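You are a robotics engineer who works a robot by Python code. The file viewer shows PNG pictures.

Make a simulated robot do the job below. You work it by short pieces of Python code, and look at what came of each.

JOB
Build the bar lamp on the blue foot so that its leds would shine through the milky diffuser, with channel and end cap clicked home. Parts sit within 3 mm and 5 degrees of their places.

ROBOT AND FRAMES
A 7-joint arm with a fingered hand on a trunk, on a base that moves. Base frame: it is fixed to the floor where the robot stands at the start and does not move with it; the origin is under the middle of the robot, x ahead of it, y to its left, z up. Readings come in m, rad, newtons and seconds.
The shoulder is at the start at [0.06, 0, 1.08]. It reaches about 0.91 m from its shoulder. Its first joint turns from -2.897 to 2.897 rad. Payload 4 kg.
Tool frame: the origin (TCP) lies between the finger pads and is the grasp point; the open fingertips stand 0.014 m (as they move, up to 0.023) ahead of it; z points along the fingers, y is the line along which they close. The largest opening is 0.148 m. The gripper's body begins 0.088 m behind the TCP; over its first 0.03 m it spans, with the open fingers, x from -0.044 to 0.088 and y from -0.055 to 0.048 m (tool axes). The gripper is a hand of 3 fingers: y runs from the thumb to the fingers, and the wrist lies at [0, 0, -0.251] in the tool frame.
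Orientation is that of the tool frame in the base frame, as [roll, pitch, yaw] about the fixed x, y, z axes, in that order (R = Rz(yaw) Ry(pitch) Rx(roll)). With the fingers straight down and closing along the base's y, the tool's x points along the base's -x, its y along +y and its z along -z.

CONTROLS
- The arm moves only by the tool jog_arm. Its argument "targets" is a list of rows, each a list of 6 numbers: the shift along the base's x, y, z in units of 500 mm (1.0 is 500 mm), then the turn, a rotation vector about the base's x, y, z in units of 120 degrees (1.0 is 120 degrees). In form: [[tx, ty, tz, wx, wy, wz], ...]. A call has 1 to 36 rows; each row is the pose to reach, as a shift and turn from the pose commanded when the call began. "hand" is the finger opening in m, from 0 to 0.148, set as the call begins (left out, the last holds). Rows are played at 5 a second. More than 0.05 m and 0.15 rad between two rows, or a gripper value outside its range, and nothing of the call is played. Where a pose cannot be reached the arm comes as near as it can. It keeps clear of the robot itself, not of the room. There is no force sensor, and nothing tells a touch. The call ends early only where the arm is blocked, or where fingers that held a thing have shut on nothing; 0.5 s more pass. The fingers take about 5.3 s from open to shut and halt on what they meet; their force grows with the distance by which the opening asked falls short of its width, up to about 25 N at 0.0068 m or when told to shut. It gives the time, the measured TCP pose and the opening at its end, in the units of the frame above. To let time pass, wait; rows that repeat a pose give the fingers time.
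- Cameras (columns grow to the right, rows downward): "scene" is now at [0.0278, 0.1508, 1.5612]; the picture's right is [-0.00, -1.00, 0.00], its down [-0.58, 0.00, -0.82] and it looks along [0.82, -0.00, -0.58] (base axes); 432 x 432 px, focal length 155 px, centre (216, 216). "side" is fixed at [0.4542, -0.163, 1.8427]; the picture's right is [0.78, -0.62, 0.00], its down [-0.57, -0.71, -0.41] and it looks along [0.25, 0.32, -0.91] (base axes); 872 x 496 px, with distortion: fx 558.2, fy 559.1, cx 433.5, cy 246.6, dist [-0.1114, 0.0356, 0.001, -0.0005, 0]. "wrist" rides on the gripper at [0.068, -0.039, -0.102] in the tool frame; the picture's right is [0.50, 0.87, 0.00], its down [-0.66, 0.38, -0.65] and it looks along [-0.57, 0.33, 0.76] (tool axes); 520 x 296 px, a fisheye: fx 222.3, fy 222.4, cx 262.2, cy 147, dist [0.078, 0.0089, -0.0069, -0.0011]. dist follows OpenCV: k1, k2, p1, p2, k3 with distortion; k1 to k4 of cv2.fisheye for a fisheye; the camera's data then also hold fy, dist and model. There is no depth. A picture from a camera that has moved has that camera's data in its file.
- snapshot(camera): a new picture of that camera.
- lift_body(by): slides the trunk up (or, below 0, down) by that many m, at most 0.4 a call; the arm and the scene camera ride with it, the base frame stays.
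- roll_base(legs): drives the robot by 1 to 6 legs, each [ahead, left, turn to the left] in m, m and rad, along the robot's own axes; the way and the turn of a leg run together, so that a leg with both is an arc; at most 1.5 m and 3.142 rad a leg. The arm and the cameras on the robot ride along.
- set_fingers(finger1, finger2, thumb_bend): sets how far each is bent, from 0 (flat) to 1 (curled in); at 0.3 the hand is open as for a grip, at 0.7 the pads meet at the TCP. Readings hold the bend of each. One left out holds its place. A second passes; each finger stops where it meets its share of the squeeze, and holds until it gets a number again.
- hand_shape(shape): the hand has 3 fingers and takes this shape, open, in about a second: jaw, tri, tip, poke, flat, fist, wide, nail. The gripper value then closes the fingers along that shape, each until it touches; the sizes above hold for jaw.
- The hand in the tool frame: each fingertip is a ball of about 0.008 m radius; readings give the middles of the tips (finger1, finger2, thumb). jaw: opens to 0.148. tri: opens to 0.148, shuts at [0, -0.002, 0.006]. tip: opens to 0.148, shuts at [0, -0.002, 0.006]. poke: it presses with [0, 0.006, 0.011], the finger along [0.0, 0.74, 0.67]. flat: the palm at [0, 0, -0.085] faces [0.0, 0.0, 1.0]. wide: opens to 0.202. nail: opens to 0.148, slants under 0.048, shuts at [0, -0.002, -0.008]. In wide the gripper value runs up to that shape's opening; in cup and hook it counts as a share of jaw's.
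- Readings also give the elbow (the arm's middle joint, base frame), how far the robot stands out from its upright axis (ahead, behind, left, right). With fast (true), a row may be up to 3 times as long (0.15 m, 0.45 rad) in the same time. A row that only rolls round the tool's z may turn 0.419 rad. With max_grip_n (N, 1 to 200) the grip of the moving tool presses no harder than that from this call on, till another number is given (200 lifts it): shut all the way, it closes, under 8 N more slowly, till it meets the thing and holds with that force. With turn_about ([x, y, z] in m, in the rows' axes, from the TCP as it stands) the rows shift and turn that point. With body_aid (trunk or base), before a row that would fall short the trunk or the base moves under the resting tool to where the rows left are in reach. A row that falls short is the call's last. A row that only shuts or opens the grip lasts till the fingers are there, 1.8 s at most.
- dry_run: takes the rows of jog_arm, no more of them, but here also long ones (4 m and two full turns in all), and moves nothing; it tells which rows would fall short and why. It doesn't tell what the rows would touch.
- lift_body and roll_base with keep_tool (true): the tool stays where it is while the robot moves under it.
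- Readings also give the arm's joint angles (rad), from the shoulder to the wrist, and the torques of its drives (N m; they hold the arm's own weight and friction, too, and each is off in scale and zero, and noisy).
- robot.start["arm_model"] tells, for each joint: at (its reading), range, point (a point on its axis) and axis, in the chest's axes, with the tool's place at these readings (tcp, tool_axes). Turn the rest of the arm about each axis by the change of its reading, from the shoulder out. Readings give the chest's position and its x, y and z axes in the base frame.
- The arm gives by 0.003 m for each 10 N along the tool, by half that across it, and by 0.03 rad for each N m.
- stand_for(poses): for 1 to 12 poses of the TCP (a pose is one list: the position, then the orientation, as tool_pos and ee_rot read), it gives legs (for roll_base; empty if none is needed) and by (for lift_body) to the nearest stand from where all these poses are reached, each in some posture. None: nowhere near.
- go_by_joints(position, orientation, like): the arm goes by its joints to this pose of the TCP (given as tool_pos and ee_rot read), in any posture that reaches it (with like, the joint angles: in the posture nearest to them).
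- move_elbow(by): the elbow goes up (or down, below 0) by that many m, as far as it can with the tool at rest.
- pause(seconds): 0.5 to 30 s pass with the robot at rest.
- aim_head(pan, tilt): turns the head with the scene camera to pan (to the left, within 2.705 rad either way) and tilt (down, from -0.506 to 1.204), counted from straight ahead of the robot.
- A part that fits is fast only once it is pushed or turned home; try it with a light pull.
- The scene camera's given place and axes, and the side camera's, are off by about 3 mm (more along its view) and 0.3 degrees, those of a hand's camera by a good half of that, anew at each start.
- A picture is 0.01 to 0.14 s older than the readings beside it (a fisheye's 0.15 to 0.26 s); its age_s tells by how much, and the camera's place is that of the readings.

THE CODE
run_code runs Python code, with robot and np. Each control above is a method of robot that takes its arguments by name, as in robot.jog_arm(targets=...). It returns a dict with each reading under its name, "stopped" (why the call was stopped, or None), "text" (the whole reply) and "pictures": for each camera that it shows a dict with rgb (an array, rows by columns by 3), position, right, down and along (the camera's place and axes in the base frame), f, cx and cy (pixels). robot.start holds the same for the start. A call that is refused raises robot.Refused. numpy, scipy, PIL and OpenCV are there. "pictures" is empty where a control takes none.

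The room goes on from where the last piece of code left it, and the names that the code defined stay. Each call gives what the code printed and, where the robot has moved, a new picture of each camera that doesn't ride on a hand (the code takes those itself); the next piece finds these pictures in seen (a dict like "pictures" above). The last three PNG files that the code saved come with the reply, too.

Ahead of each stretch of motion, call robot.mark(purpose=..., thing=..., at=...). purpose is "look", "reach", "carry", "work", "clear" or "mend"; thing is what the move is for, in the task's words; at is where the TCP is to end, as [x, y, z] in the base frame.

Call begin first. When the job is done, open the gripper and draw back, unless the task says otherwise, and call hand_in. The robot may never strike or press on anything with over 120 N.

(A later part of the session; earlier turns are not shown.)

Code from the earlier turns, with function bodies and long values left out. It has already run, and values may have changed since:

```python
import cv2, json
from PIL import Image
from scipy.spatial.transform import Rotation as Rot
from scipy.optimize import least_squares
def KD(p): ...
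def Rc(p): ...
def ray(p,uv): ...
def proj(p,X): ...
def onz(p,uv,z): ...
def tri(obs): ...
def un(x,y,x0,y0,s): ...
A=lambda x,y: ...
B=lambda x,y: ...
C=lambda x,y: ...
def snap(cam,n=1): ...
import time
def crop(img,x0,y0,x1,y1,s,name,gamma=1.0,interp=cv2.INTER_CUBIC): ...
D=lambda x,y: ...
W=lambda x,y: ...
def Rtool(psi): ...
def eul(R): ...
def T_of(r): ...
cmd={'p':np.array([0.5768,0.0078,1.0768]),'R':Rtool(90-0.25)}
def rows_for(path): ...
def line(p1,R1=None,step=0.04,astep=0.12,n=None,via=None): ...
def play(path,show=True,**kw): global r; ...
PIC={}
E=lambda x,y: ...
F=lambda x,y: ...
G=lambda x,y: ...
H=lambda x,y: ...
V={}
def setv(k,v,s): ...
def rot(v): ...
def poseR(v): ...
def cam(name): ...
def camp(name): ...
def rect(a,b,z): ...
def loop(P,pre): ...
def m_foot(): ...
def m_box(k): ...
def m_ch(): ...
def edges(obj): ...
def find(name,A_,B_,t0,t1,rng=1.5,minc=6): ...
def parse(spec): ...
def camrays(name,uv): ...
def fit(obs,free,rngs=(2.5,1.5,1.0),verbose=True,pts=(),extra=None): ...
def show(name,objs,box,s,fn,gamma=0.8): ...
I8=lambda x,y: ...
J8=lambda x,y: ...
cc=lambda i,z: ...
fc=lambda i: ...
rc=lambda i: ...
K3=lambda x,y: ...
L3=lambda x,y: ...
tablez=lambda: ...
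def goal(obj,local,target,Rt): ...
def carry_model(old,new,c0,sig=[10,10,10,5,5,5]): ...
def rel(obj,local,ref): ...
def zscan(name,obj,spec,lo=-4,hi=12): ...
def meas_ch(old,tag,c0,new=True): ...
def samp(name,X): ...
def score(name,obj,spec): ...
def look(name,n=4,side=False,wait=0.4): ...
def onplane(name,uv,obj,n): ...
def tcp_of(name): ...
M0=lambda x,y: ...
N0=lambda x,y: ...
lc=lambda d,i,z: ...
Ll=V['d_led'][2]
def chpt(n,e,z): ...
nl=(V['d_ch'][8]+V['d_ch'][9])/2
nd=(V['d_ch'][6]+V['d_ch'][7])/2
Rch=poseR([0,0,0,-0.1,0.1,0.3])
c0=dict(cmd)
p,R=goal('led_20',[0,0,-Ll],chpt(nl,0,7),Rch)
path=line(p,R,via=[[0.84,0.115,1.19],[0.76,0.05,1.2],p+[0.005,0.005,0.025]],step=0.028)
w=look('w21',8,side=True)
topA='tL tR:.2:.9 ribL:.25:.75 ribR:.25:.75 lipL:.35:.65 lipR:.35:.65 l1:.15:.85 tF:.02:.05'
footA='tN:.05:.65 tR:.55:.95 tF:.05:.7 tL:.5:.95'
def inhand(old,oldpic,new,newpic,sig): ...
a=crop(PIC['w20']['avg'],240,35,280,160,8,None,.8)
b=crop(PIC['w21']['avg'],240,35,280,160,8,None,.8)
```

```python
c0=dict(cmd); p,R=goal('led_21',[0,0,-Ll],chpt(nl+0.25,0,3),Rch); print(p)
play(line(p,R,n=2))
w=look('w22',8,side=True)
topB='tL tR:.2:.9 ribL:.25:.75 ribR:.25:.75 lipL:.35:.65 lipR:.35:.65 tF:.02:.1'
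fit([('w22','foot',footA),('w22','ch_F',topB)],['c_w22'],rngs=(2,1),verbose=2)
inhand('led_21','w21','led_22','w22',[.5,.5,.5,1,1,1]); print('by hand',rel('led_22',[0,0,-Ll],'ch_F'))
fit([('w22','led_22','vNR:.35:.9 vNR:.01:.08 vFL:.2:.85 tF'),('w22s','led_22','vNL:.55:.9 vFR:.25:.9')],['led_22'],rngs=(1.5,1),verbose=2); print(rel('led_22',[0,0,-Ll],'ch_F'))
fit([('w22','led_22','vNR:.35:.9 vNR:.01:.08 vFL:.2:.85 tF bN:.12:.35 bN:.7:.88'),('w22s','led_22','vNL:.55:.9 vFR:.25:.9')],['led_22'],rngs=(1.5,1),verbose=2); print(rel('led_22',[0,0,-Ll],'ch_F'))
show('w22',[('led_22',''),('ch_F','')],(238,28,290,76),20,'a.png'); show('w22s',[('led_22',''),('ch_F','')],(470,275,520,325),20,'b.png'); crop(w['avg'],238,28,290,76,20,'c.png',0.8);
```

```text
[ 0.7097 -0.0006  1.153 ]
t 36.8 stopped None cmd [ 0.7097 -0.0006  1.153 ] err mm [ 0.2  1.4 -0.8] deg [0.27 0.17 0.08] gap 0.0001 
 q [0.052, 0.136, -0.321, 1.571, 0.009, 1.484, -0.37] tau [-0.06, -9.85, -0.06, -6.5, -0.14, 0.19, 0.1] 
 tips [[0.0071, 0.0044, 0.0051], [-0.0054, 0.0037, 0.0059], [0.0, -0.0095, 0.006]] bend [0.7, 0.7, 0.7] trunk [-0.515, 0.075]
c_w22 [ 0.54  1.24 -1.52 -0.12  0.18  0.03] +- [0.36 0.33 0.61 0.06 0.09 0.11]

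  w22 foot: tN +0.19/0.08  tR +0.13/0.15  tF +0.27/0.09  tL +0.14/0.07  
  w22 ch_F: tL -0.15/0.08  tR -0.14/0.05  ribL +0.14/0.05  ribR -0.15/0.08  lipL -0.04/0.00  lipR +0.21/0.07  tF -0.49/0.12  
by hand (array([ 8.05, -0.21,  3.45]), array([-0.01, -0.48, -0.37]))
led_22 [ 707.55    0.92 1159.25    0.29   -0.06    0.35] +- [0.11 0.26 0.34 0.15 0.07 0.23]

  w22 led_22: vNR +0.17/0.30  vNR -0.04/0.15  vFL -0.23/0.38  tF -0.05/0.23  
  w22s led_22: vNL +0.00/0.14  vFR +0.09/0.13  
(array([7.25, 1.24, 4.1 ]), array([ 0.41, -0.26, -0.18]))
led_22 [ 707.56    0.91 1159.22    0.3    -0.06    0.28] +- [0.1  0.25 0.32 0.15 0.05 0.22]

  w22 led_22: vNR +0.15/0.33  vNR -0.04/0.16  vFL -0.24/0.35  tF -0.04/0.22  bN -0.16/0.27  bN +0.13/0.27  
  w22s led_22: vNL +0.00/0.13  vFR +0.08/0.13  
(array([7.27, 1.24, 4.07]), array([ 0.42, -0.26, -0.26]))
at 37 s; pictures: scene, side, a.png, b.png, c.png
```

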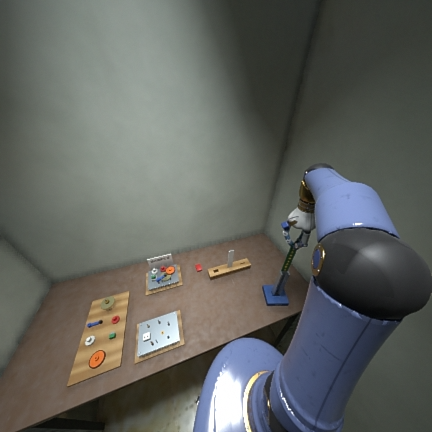

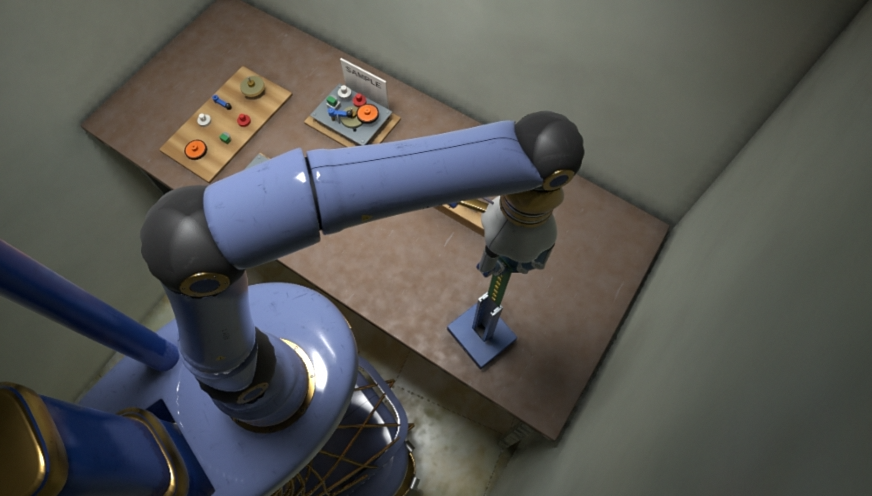

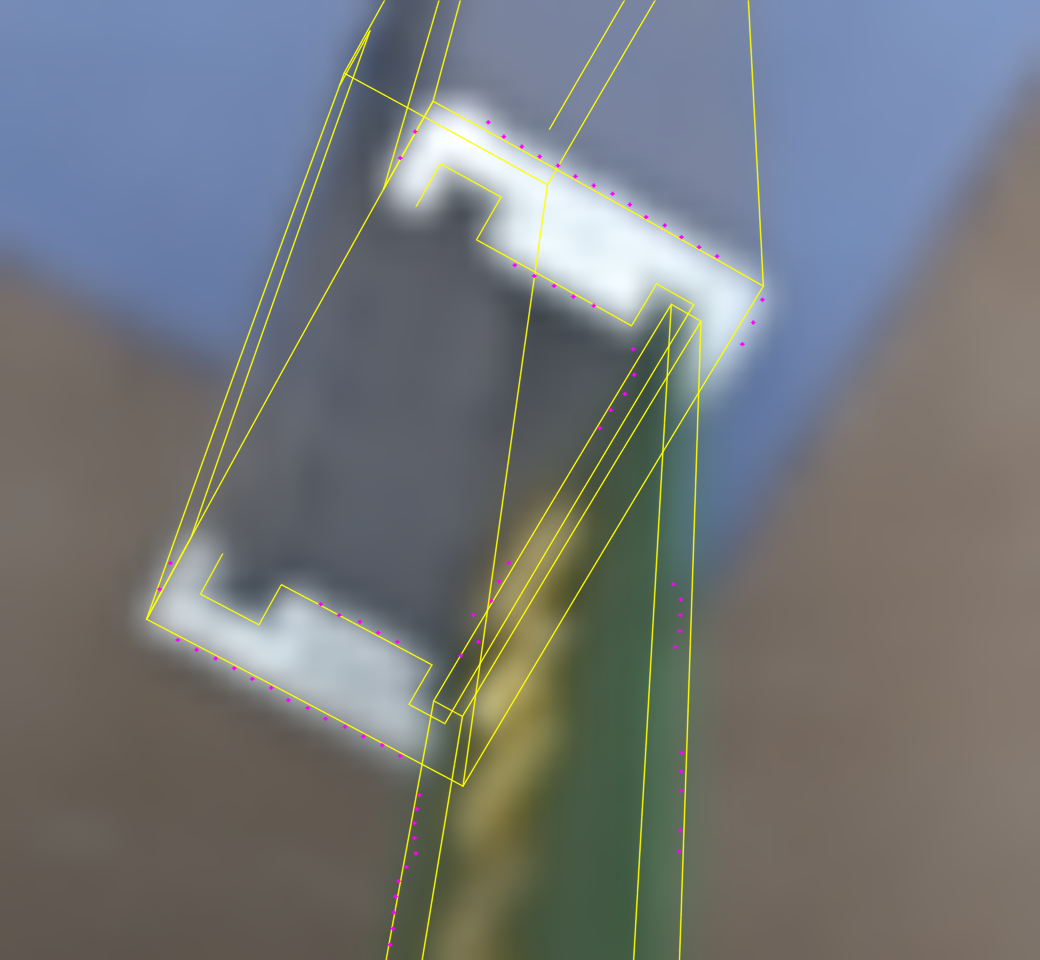

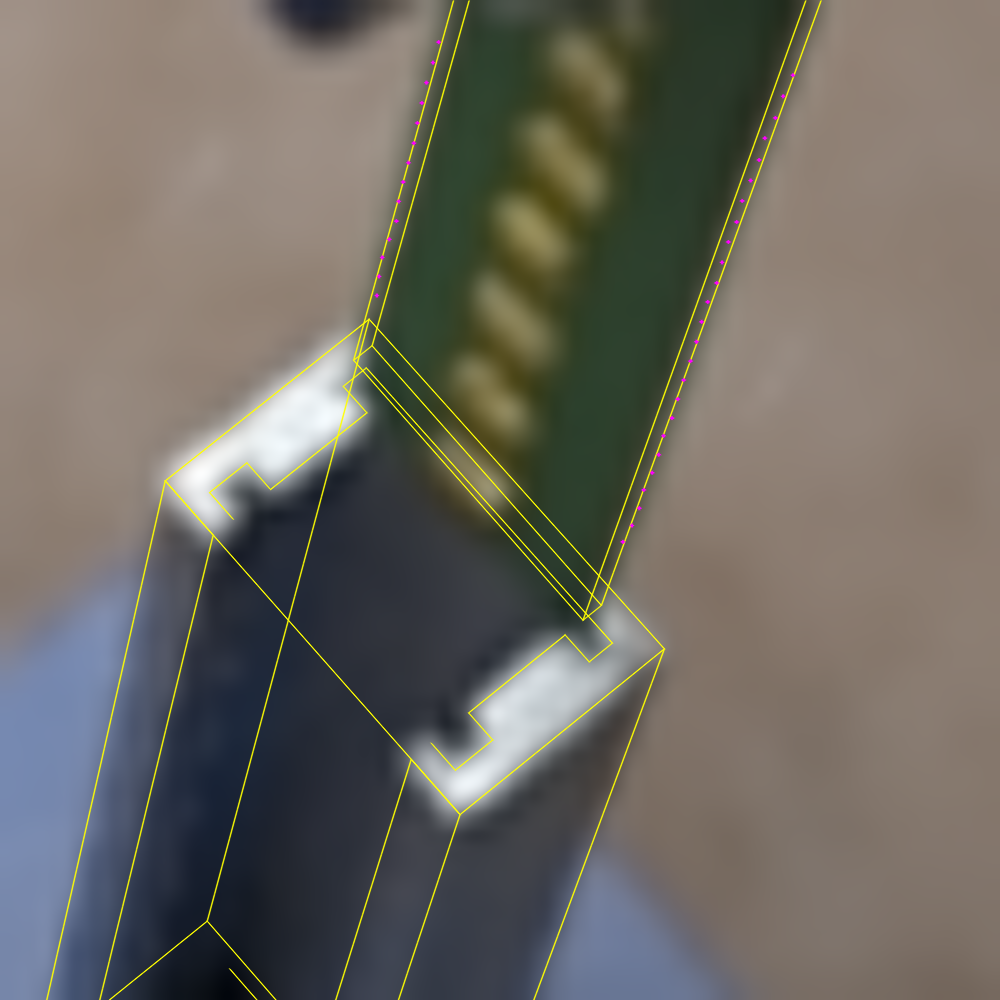

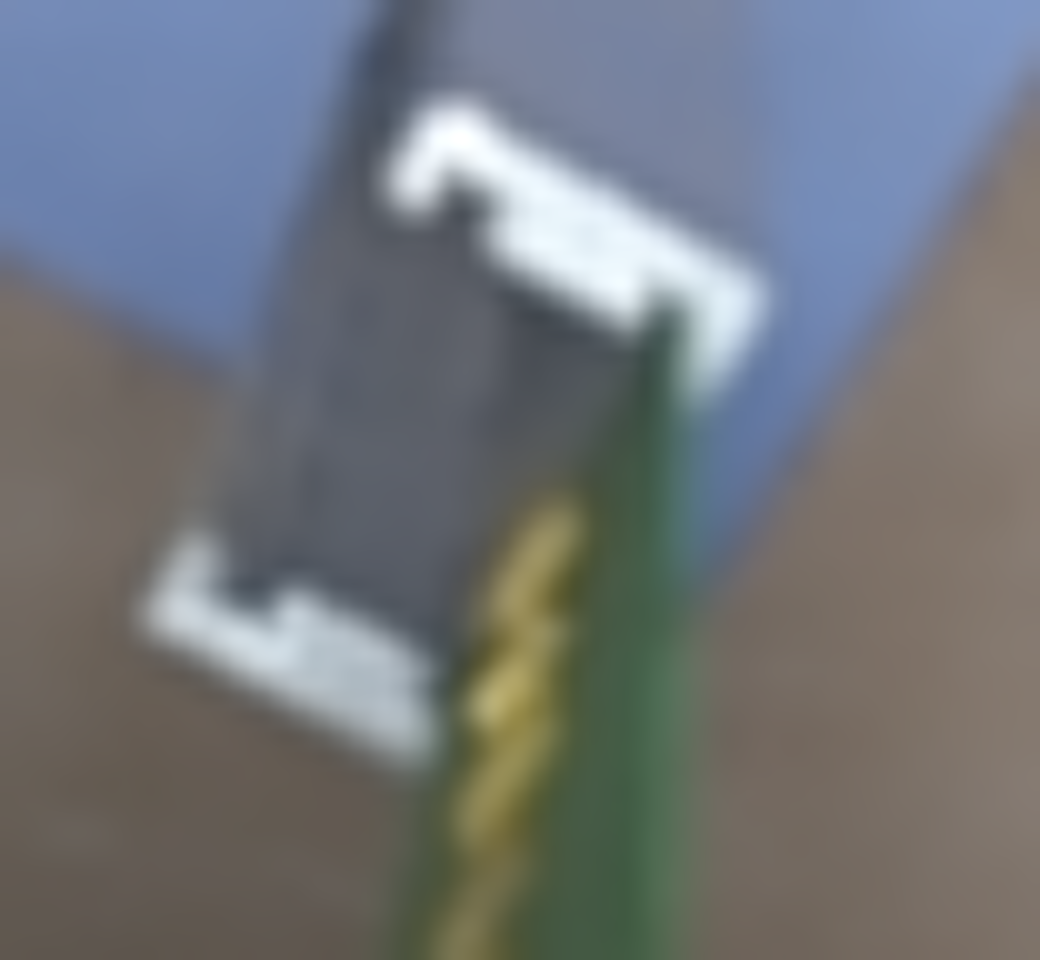

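```python
from scipy.ndimage import gaussian_filter
def convex_alpha(uv,X,Y,ss):
    a=np.ones_like(X); ar=np.sum(uv[:,0]*np.roll(uv[:,1],-1)-uv[:,1]*np.roll(uv[:,0],-1)); sg=np.sign(ar)
    for i in range(len(uv)):
        p0=uv[i];d=uv[(i+1)%len(uv)]-p0;L=np.hypot(*d)
        if L>1e-6: a*=np.clip(.5+sg*(d[0]*(Y-p0[1])-d[1]*(X-p0[0]))/L*ss,0,1)
    return a
def Wd(obj,P): return np.array(P,float)@poseR(V[obj]).T+V[obj][:3]
def rq(x0,x1,y0,y1,z=0): return [[x0,y0,z],[x1,y0,z],[x1,y1,z],[x0,y1,z]]
def vq(x0,y0,x1,y1,z0,z1): return [[x0,y0,z0],[x1,y1,z0],[x1,y1,z1],[x0,y0,z1]]
def ch_layers(name):
    a,b,h,pl,g,rb,d0,d1,l0,l1=V['d_ch']; o=poseR(V['ch_F']).T@(cam(name)[0]-V['ch_F'][:3]); s=np.sign(o[1]); C_=lambda P:Wd('ch_F',P)
    fa,fb=V['d_foot'][:2]
    L=[([Wd('foot',rq(-fa,fa,-fb,fb))],1),([C_(vq(-a,-s*g,l1,-s*g,0,-h))],1),([C_(vq(-a,-s*rb,-a,-s*b,0,-h))],1),([C_(vq(l1,-g,l1,g,0,-h))],1),([C_(vq(-a,s*rb,-a,s*b,0,-h))],0),([C_(vq(-a,s*b,a,s*b,0,-h))],1)]
    top=[rq(l1,a,-g,g)]
    for t in(1,-1): top+=[rq(-a,a,t*g,t*b),rq(-a,d0,t*rb,t*g),rq(d1,l0,t*rb,t*g)]
    return L+[([C_(q) for q in top],1)]
def strip_layers(name,obj,up=95):
    k=obj.split('_')[0]; a,b,h=V['d_'+k]; o=poseR(V[obj]).T@(cam(name)[0]-V[obj][:3]); s=np.sign(o[1])
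    L=[([Wd(obj,vq(-a,-b,-a,b,-h,-h+up)),Wd(obj,vq(-a,s*b,a,s*b,-h,-h+up))],1),([Wd(obj,vq(-a,s*b,a,s*b,-h,-h+up))],-1)]
    if k=='led':
        lw,lh,lt=V['d_lamp']
        for i in range(5):
            zc=-h+8.95+17.9*i; x=-a-lt
            L.append(([Wd(obj,q) for q in(vq(x,-lw,x,lw,zc-lh,zc+lh),vq(x,s*lw,-a,s*lw,zc-lh,zc+lh),rq(x,-a,-lw,lw,zc+lh))],0))
    return L
setv('d_lamp',[3,3,1.2],[.7,.7,.5])
def render(name,layers,box,psf,mask=None,ss=3,gam=2.2,ret=False):
    x0,y0,x1,y1=box; m=3
    xs=x0-m-.5+(np.arange((x1-x0+2*m)*ss)+.5)/ss; ys=y0-m-.5+(np.arange((y1-y0+2*m)*ss)+.5)/ss; X,Y=np.meshgrid(xs,ys); p=camp(name)
    Ws=[np.ones_like(X)]; gr=[1]
    for polys,g in layers:
        uv=proj(p,np.vstack(polys)); i=0; al=0
        for q in polys: al=al+convex_alpha(uv[i:i+len(q)],X,Y,ss); i+=len(q)
        al=np.clip(al,0,1)
        if g>=0: Ws=[w_*(1-al) for w_ in Ws]
        Ws.append(al); gr.append(g)
    cols=[]; U=(X-X.mean())/20; Vv=(Y-Y.mean())/20
    for w_,g in zip(Ws,gr): cols+=[w_]+([w_*U,w_*Vv] if g==1 else [])
    Cc=np.array(cols); Cc=Cc.reshape(len(Cc),-1,ss,Cc.shape[2]//ss,ss).mean((2,4)) if False else gaussian_filter(Cc,(0,psf[0]*ss,psf[0]*ss),truncate=3.5)[:,ss//2::ss,ss//2::ss]
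    Cc=Cc+psf[1]*(Cc-gaussian_filter(Cc,(0,1.2,1.2))); Am=Cc[:,m:-m,m:-m].reshape(len(Cc),-1).T
    I=PIC[name]['avg'][y0:y1,x0:x1].reshape(-1,3)/255.; gam=psf[2]; lin=np.clip(I,1e-3,1)**gam; wt=1/(gam*np.clip(I.mean(1),.15,1)**(gam-1))
    if mask is not None: wt=wt*mask.ravel()
    Aw=Am*wt[:,None]; co=np.linalg.solve(Aw.T@Aw+1e-3*np.eye(Am.shape[1]),Aw.T@(lin*wt[:,None])); md=Am@co
    if ret: return (np.clip(md,0,1)**(1/gam)*255).reshape(y1-y0,x1-x0,3)
    return ((md-lin)*wt[:,None]).ravel()*255
def nearmask(name,box,X,rad):
    uv=proj(camp(name),X); xx,yy=np.meshgrid(np.arange(box[0],box[2]),np.arange(box[1],box[3]))
    return (np.min([np.hypot(xx-u,yy-v) for u,v in uv],0)<rad).astype(float)
def pfit(tag,obj,views=('','s'),fn='a.png',dims=False):
    k=obj.split('_')[0]; L=V['d_'+k][2]; v0=V[obj].copy(); names=['w'+tag+s for s in views]; ck={n:('c_'+n if not n.endswith('s') else 'sidecam') for n in names}; c0_={n:V[ck[n]].copy() for n in names}
    X=np.array([chpt(a,b,0) for a in np.linspace(-11,11,5) for b in np.linspace(-18,18,7)]+[Wd(obj,[0,e,-L+z]) for e in(-14,0,14) for z in range(0,50,10)])
    bx={};mk={}
    for n in names:
        uv=proj(camp(n),X); bx[n]=tuple(int(v) for v in np.r_[np.maximum(uv.min(0)-4,0),uv.max(0)+5]); mk[n]=nearmask(n,bx[n],X,4.5)
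    dl0=V['d_lamp'].copy(); dk0=V['d_'+k].copy()
    def put(x):
        V[obj]=v0+[0,0,0,np.degrees(x[1]/L),-np.degrees(x[0]/L),x[2]]; V['d_lamp']=dl0+x[3:6]; V['d_'+k]=dk0+[x[6],0,0]
        for i,n in enumerate(names): V[ck[n]]=c0_[n]+np.r_[0,0,0,x[7+6*i:9+6*i]*57.3/PIC[n]['f'],x[9+6*i]]
    ps=lambda x,i:np.array([.65,.3,2.0])+x[10+6*i:13+6*i]
    def res(x):
        put(x); o=[render(n,ch_layers(n)+strip_layers(n,obj),bx[n],ps(x,i),mk[n])/15 for i,n in enumerate(names)]
        return np.concatenate(o+[x[3:6]/.5,[x[6]/(.2 if dims else .001)],x[7:]/np.tile([1,1,.2,.3,.5,.7],len(names))])
    sol=least_squares(lambda y:res(y-1),np.ones(7+6*len(names)),diff_step=0.02,max_nfev=10); x=sol.x-1; put(x)
    print(views,'tip',rel(obj,[0,0,-L],'ch_F'),'x',np.round(x,2),'cost',round(sol.cost,1))
    ims=[]
    for i,n in enumerate(names):
        b=bx[n]; md=render(n,ch_layers(n)+strip_layers(n,obj),b,ps(x,i),mk[n],ret=True); ob=PIC[n]['avg'][b[1]:b[3],b[0]:b[2]]
        im=np.hstack([ob,md*mk[n][...,None],128+3*(ob-md)*mk[n][...,None]]); ims.append(cv2.resize(np.clip(im,0,255).astype(np.uint8),(1350,int(1350*im.shape[0]/im.shape[1])),interpolation=cv2.INTER_NEAREST))
    Image.fromarray(np.vstack(ims)).save(fn); out=V[obj].copy()
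    for n in names: V[ck[n]]=c0_[n]
    V[obj]=v0; V['d_lamp']=dl0; V['d_'+k]=dk0; return out
V['d_led'][0]=0.85
t=time.time(); o1=pfit('22','led_22',('',)); print(time.time()-t)
o2=pfit('22','led_22',('s',),'b.png'); o3=pfit('22','led_22',('','s'),'a.png',dims=True); o4=pfit('21','led_21',('',),'b.png'); o4=pfit('21','led_21',('s',),'c.png')
```

```text
('',) tip (array([ 7.62, -0.11,  4.07]), array([-0.06, -0.39, -0.32])) x [ 0.36 -1.35 -0.06  0.12 -0.42  0.3  -0.    0.11  0.43 -0.34  0.19  0.17 -0.75] cost 369.3
2.3082549571990967
('s',) tip (array([6.14, 0.62, 4.07]), array([0.2 , 0.14, 0.44])) x [-1.13 -0.63  0.7   0.02 -0.64  0.26  0.   -0.07 -0.07 -0.06 -0.08 -0.25 -0.44] cost 207.4
('', 's') tip (array([7.03, 0.78, 4.07]), array([ 0.25, -0.18,  0.99])) x [-0.24 -0.47  1.25  0.2   0.4   0.14  0.16  0.13  0.02 -0.14  0.23  0.23 -0.8   0.16  0.18  0.11 -0.07 -0.24 -0.51] cost 660.7
('',) tip (array([9.05, 1.16, 8.5 ]), array([ 0.39, -0.4 , -0.63])) x [-0.59  1.03 -0.22  0.58  1.39  0.12  0.    0.05  0.26 -0.23  0.15 -0.12 -1.07] cost 385.2
('s',) tip (array([ 8.31, -0.16,  8.5 ]), array([-0.08, -0.14, -3.19])) x [-1.32 -0.31 -2.78  0.16  0.43 -0.9   0.    0.11  0.08  0.14 -0.04 -0.32 -0.67] cost 358.0
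at 37 s; pictures: a.png, b.png, c.png
```

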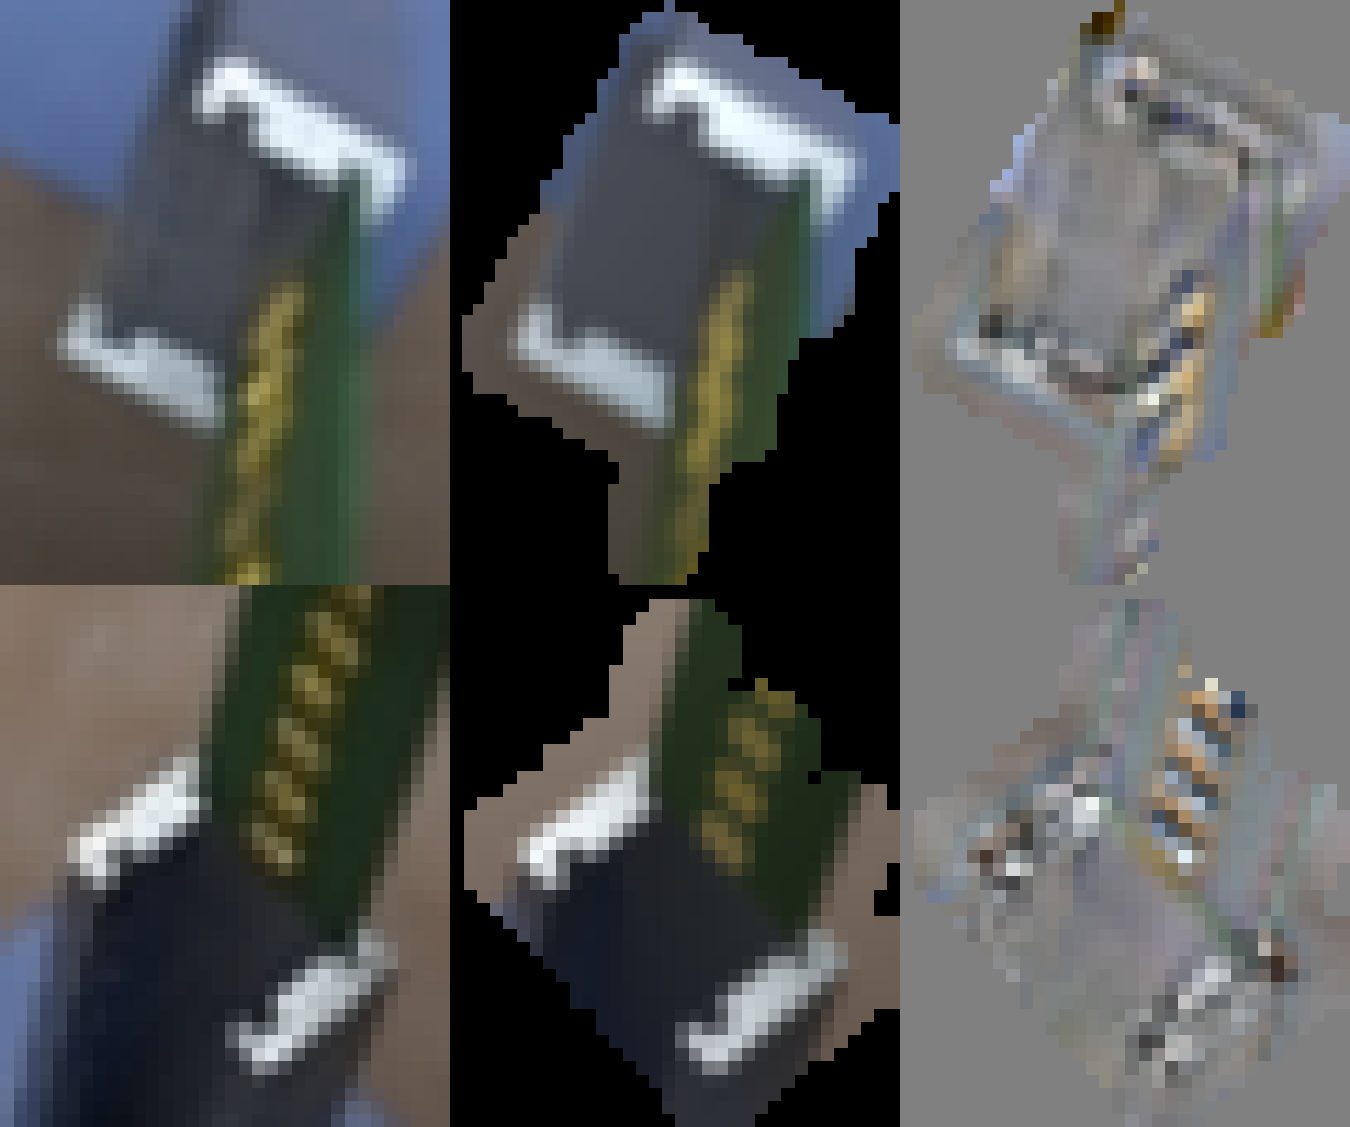

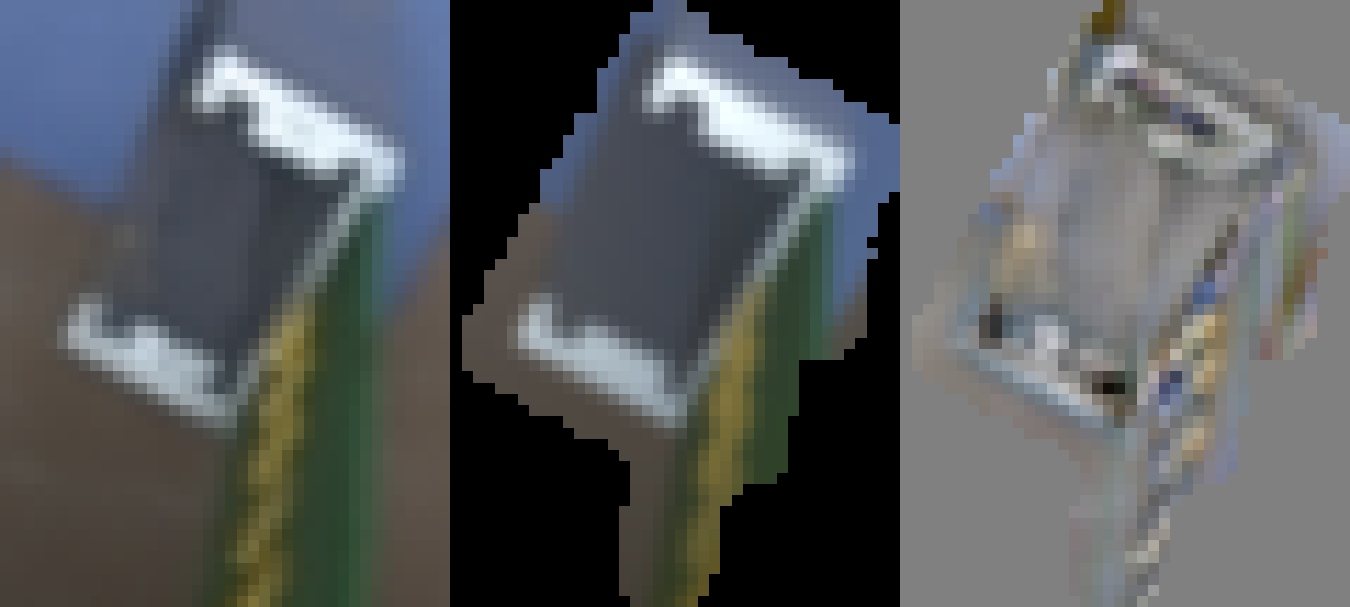

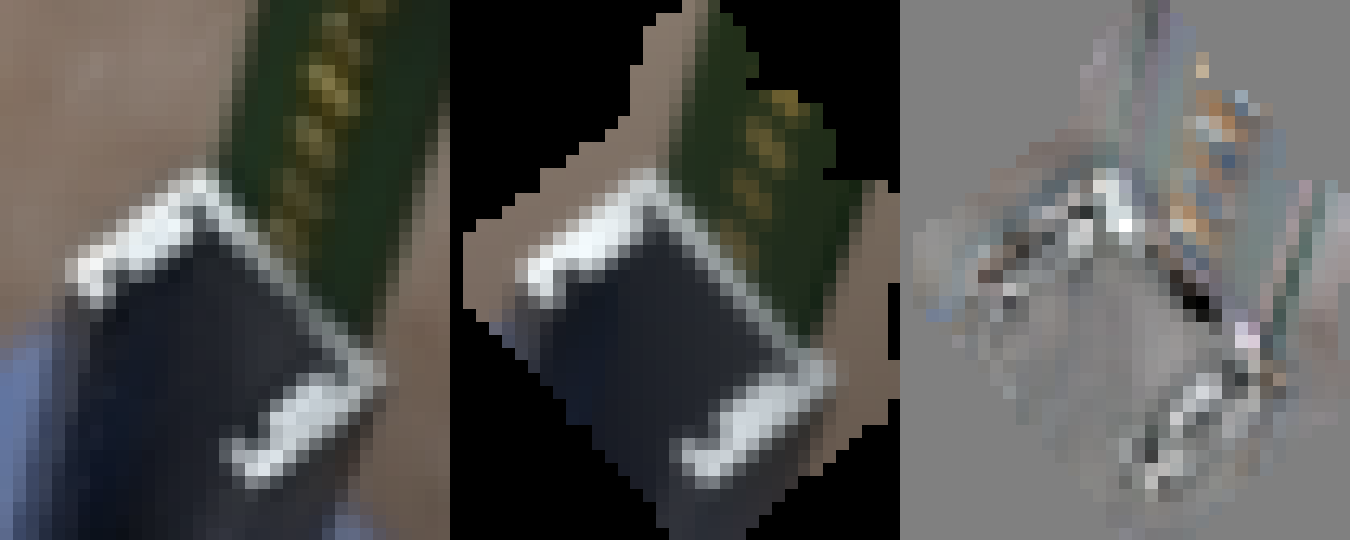

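```python
def meas_strip(k,old,tag,wspec='vNR:.35:.9 vNR:.01:.08 vFL:.2:.85 tF',sspec='vNL:.55:.9 vFR:.25:.9',photo=True):
    w=look('w'+tag,8,side=True); o=k+'_'+tag; L=V['d_'+k][2]
    fit([('w'+tag,'foot',footA),('w'+tag,'ch_F',topB)],['c_w'+tag],rngs=(2,1),verbose=0)
    inhand(k+'_'+old,'w'+old,o,'w'+tag,[.5,.5,.5,1,1,1]); print('by hand',rel(o,[0,0,-L],'ch_F'),'cam',cam('w'+tag)[0])
    fit([('w'+tag,o,wspec),('w'+tag+'s',o,sspec)],[o],rngs=(1.5,1),verbose=0); print('edges',rel(o,[0,0,-L],'ch_F'))
    if photo: pfit(tag,o,('',)); pfit(tag,o,('s',)); pfit(tag,o,('','s'),'a.png')
    a=crop(PIC['w'+old]['avg'],240,25,285,160,8,None,.8); b=crop(w['avg'],240,25,285,160,8,None,.8); Image.fromarray(np.hstack([a,b,np.clip(128+2*(a.astype(int)-b),0,255).astype(np.uint8)])).save('c.png')
    Image.fromarray(np.hstack([crop(w['avg'],240,28,285,73,16,None,0.8),crop(PIC['w'+tag+'s']['avg'],470,278,515,323,16,None,0.8)])).save('b.png')
robot.mark(purpose="work",thing="led strip",at=[0.7095,-0.001,1.012])
play(line(cmd['p']+[-0.0003,-0.0008,-0.003],n=2))
meas_strip('led','22','23')
```

```text
t 37.6 stopped None cmd [ 0.7094 -0.0014  1.15  ] err mm [0.4 0.4 0.2] deg [0.27 0.17 0.08] gap 0.0001 
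 q [0.052, 0.138, -0.321, 1.576, 0.009, 1.477, -0.372] tau [-0.14, -9.96, -0.14, -6.06, -0.08, 0.2, 0.1] 
 tips [[0.0071, 0.0044, 0.0051], [-0.0054, 0.0037, 0.0059], [-0.0001, -0.0101, 0.0061]] bend [0.7, 0.7, 0.7] trunk [-0.515, 0.075]
by hand (array([5.81, 0.7 , 2.02]), array([ 0.39,  0.03, -0.24])) cam [ 676.3866   71.3182 1255.2607]
edges (array([ 6.47, -0.82,  1.97]), array([-0.12, -0.21, -0.49]))
('',) tip (array([ 6.11, -0.66,  1.97]), array([-0.06, -0.08, -1.64])) x [-0.36  0.16 -1.15  0.12 -0.07 -0.43 -0.   -0.02  0.57 -0.3   0.18  0.09 -0.6 ] cost 332.3
('s',) tip (array([ 6.17, -0.79,  1.97]), array([-0.11, -0.1 ,  1.4 ])) x [-0.3   0.03  1.89  0.17 -0.21  0.52  0.   -0.1  -0.11 -0.09 -0.07 -0.24 -0.46] cost 187.5
('', 's') tip (array([ 6.12, -0.6 ,  1.97]), array([-0.04, -0.09, -0.99])) x [-0.35  0.22 -0.5   0.1  -0.08 -0.15  0.   -0.01  0.48 -0.25  0.18  0.07 -0.65  0.01 -0.01  0.02 -0.05 -0.24 -0.55] cost 543.1
at 38 s; pictures: scene, side, a.png, c.png, b.png
```

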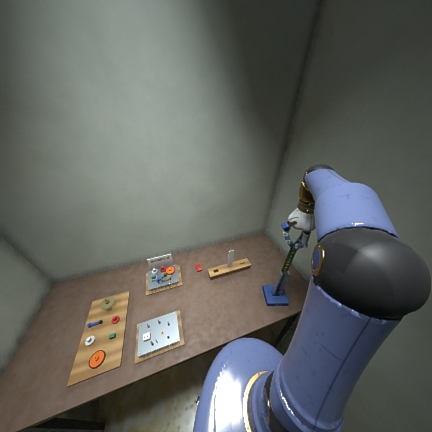

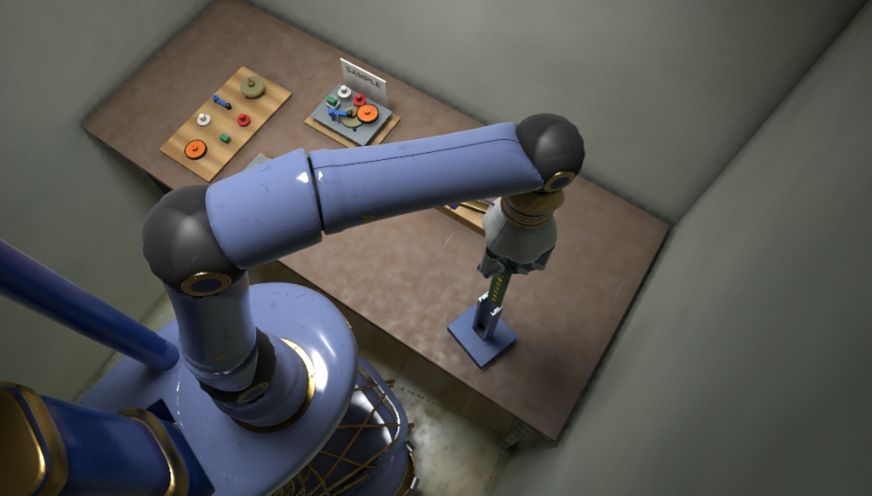

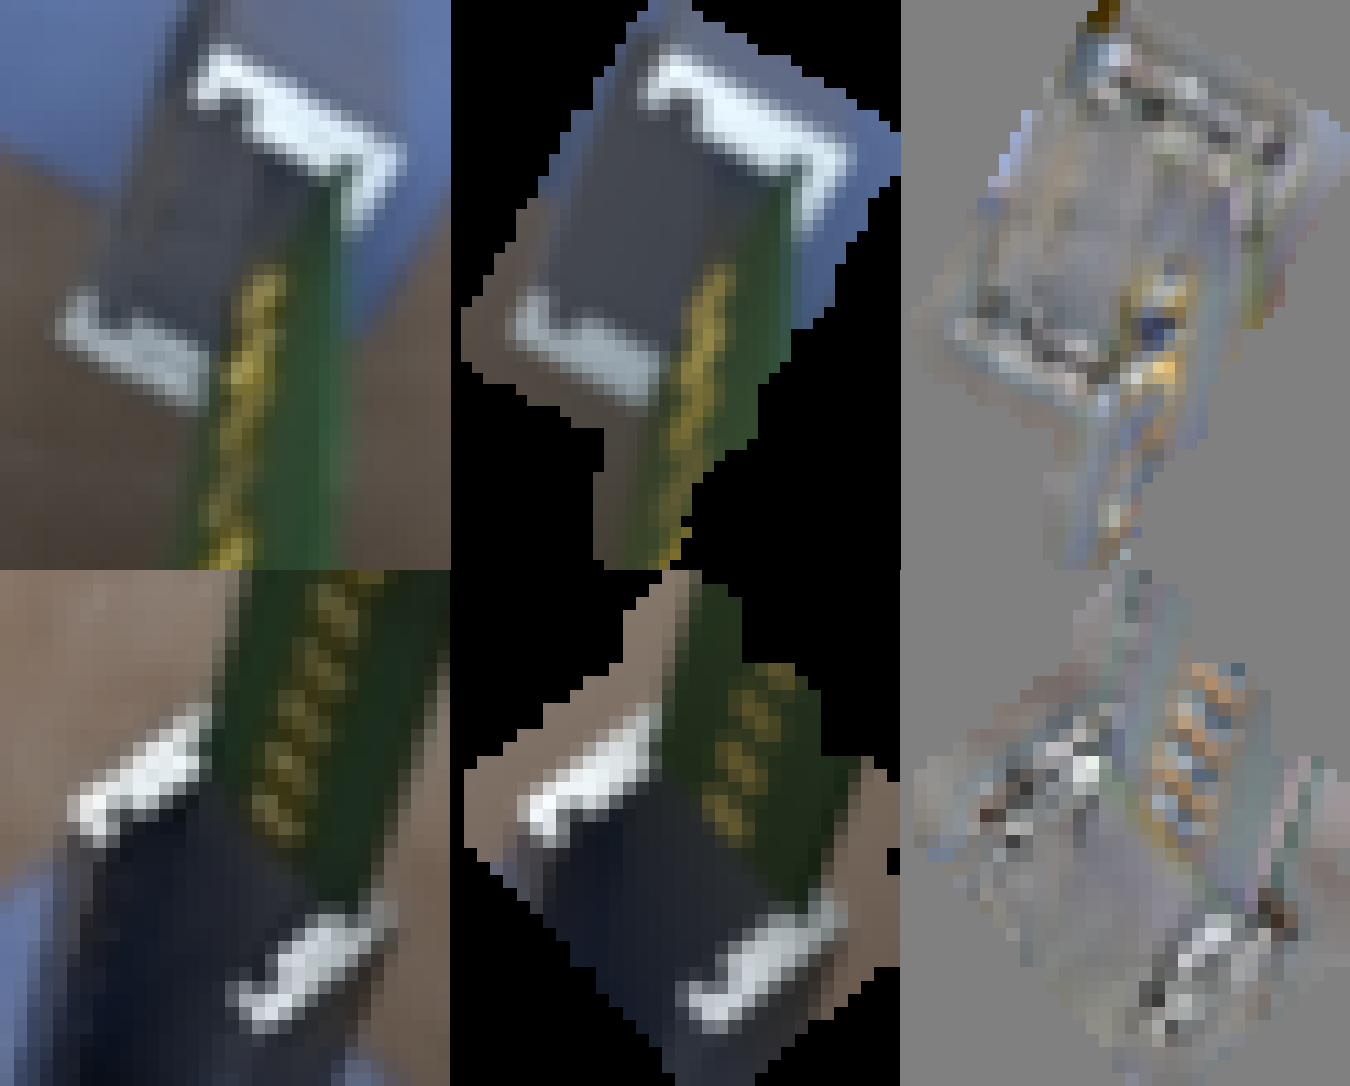

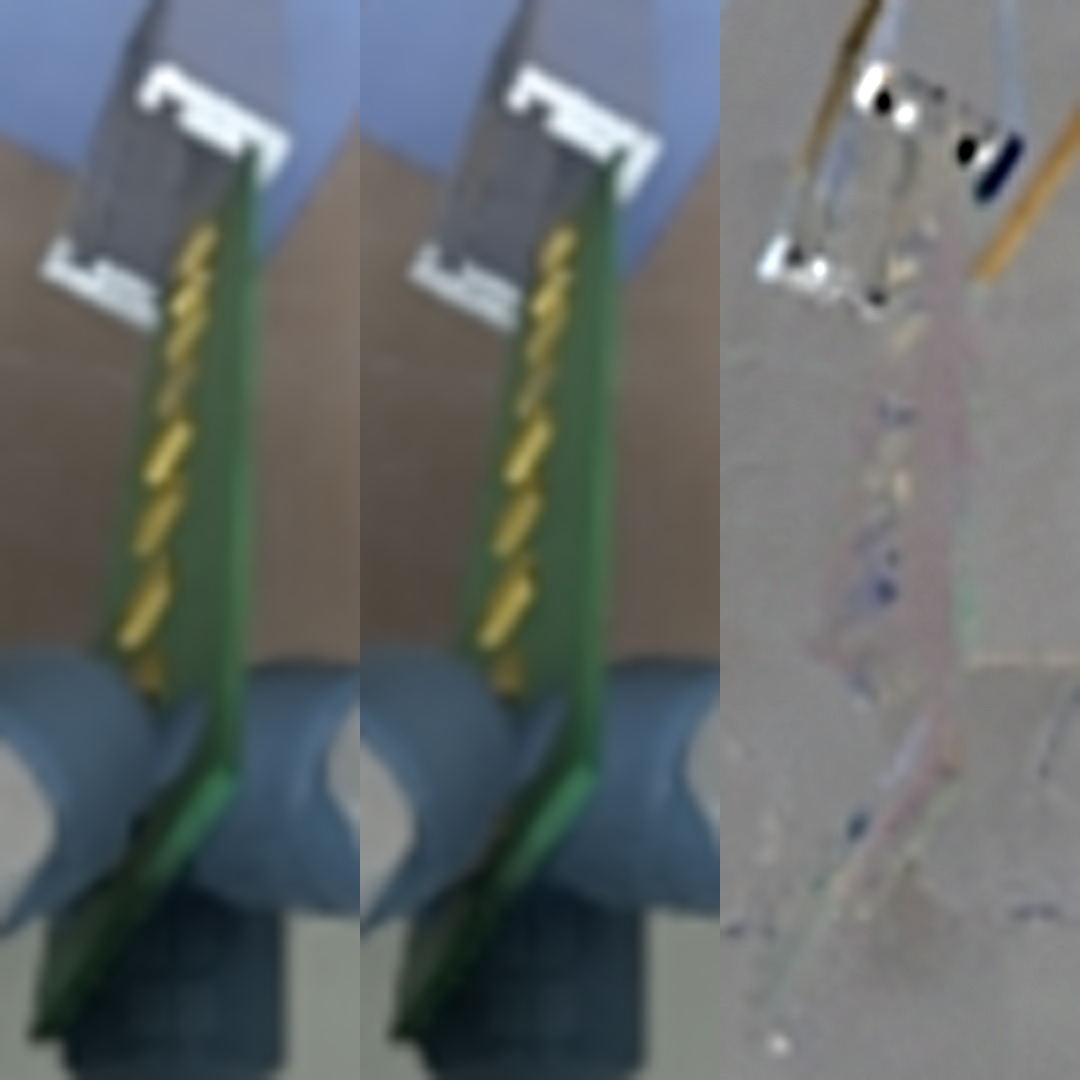

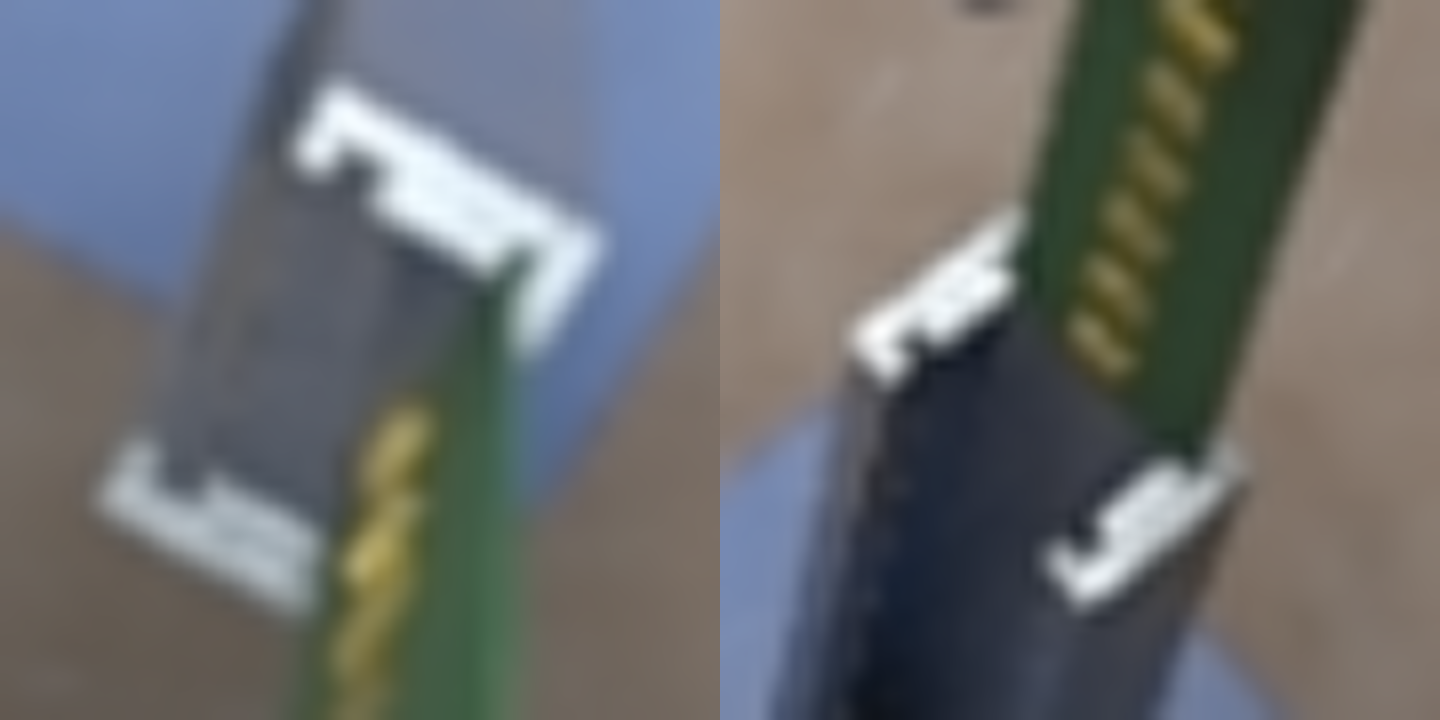

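```python
play([(cmd['p']+np.array(d)/1e3,cmd['R']) for d in([0.45,0.35,-0.3],[0.5,0.35,-1.2],[0.6,0.35,-2.2],[0.7,0.35,-3.2],[0.75,0.35,-4.2])])
meas_strip('led','23','24')
```

```text
t 39.0 stopped None cmd [ 0.7101 -0.0011  1.1458] err mm [-2.2  2.1 -0. ] deg [0.27 0.23 0.07] gap 0.0 
 q [0.052, 0.14, -0.319, 1.59, 0.009, 1.464, -0.37] tau [-0.04, -9.46, -0.2, -6.31, -0.07, 0.18, 0.08] 
 tips [[0.0071, 0.0044, 0.0051], [-0.0054, 0.0037, 0.0059], [-0.0001, -0.0084, 0.0068]] bend [0.7, 0.7, 0.7] trunk [-0.515, 0.075]
by hand (array([ 6.41, -0.64, -2.92]), array([-0.09, -0.17, -0.43])) cam [ 676.4175   71.3499 1250.4257]
edges (array([ 6.43, -0.85, -2.82]), array([-0.23, -0.2 , -0.2 ]))
('',) tip (array([ 6.52, -1.07, -2.82]), array([-0.3 , -0.24, -1.15])) x [ 0.09 -0.21 -0.95 -0.05 -0.1   0.02  0.    0.   -0.09  0.05  0.21  0.18 -0.74] cost 293.0
('s',) tip (array([ 6.47, -0.76, -2.82]), array([-0.2 , -0.21,  1.74])) x [ 0.04  0.09  1.94  0.14 -0.83  0.4  -0.   -0.12 -0.11 -0.09 -0.08 -0.26 -0.36] cost 215.9
('', 's') tip (array([ 6.54, -0.75, -2.82]), array([-0.19, -0.24, -0.16])) x [ 0.11  0.11  0.04  0.14 -0.83  0.18  0.    0.01  0.17 -0.09  0.21  0.16 -0.79  0.1   0.12  0.13 -0.07 -0.27 -0.44] cost 523.8
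at 39 s; pictures: scene, side, a.png, c.png, b.png
```

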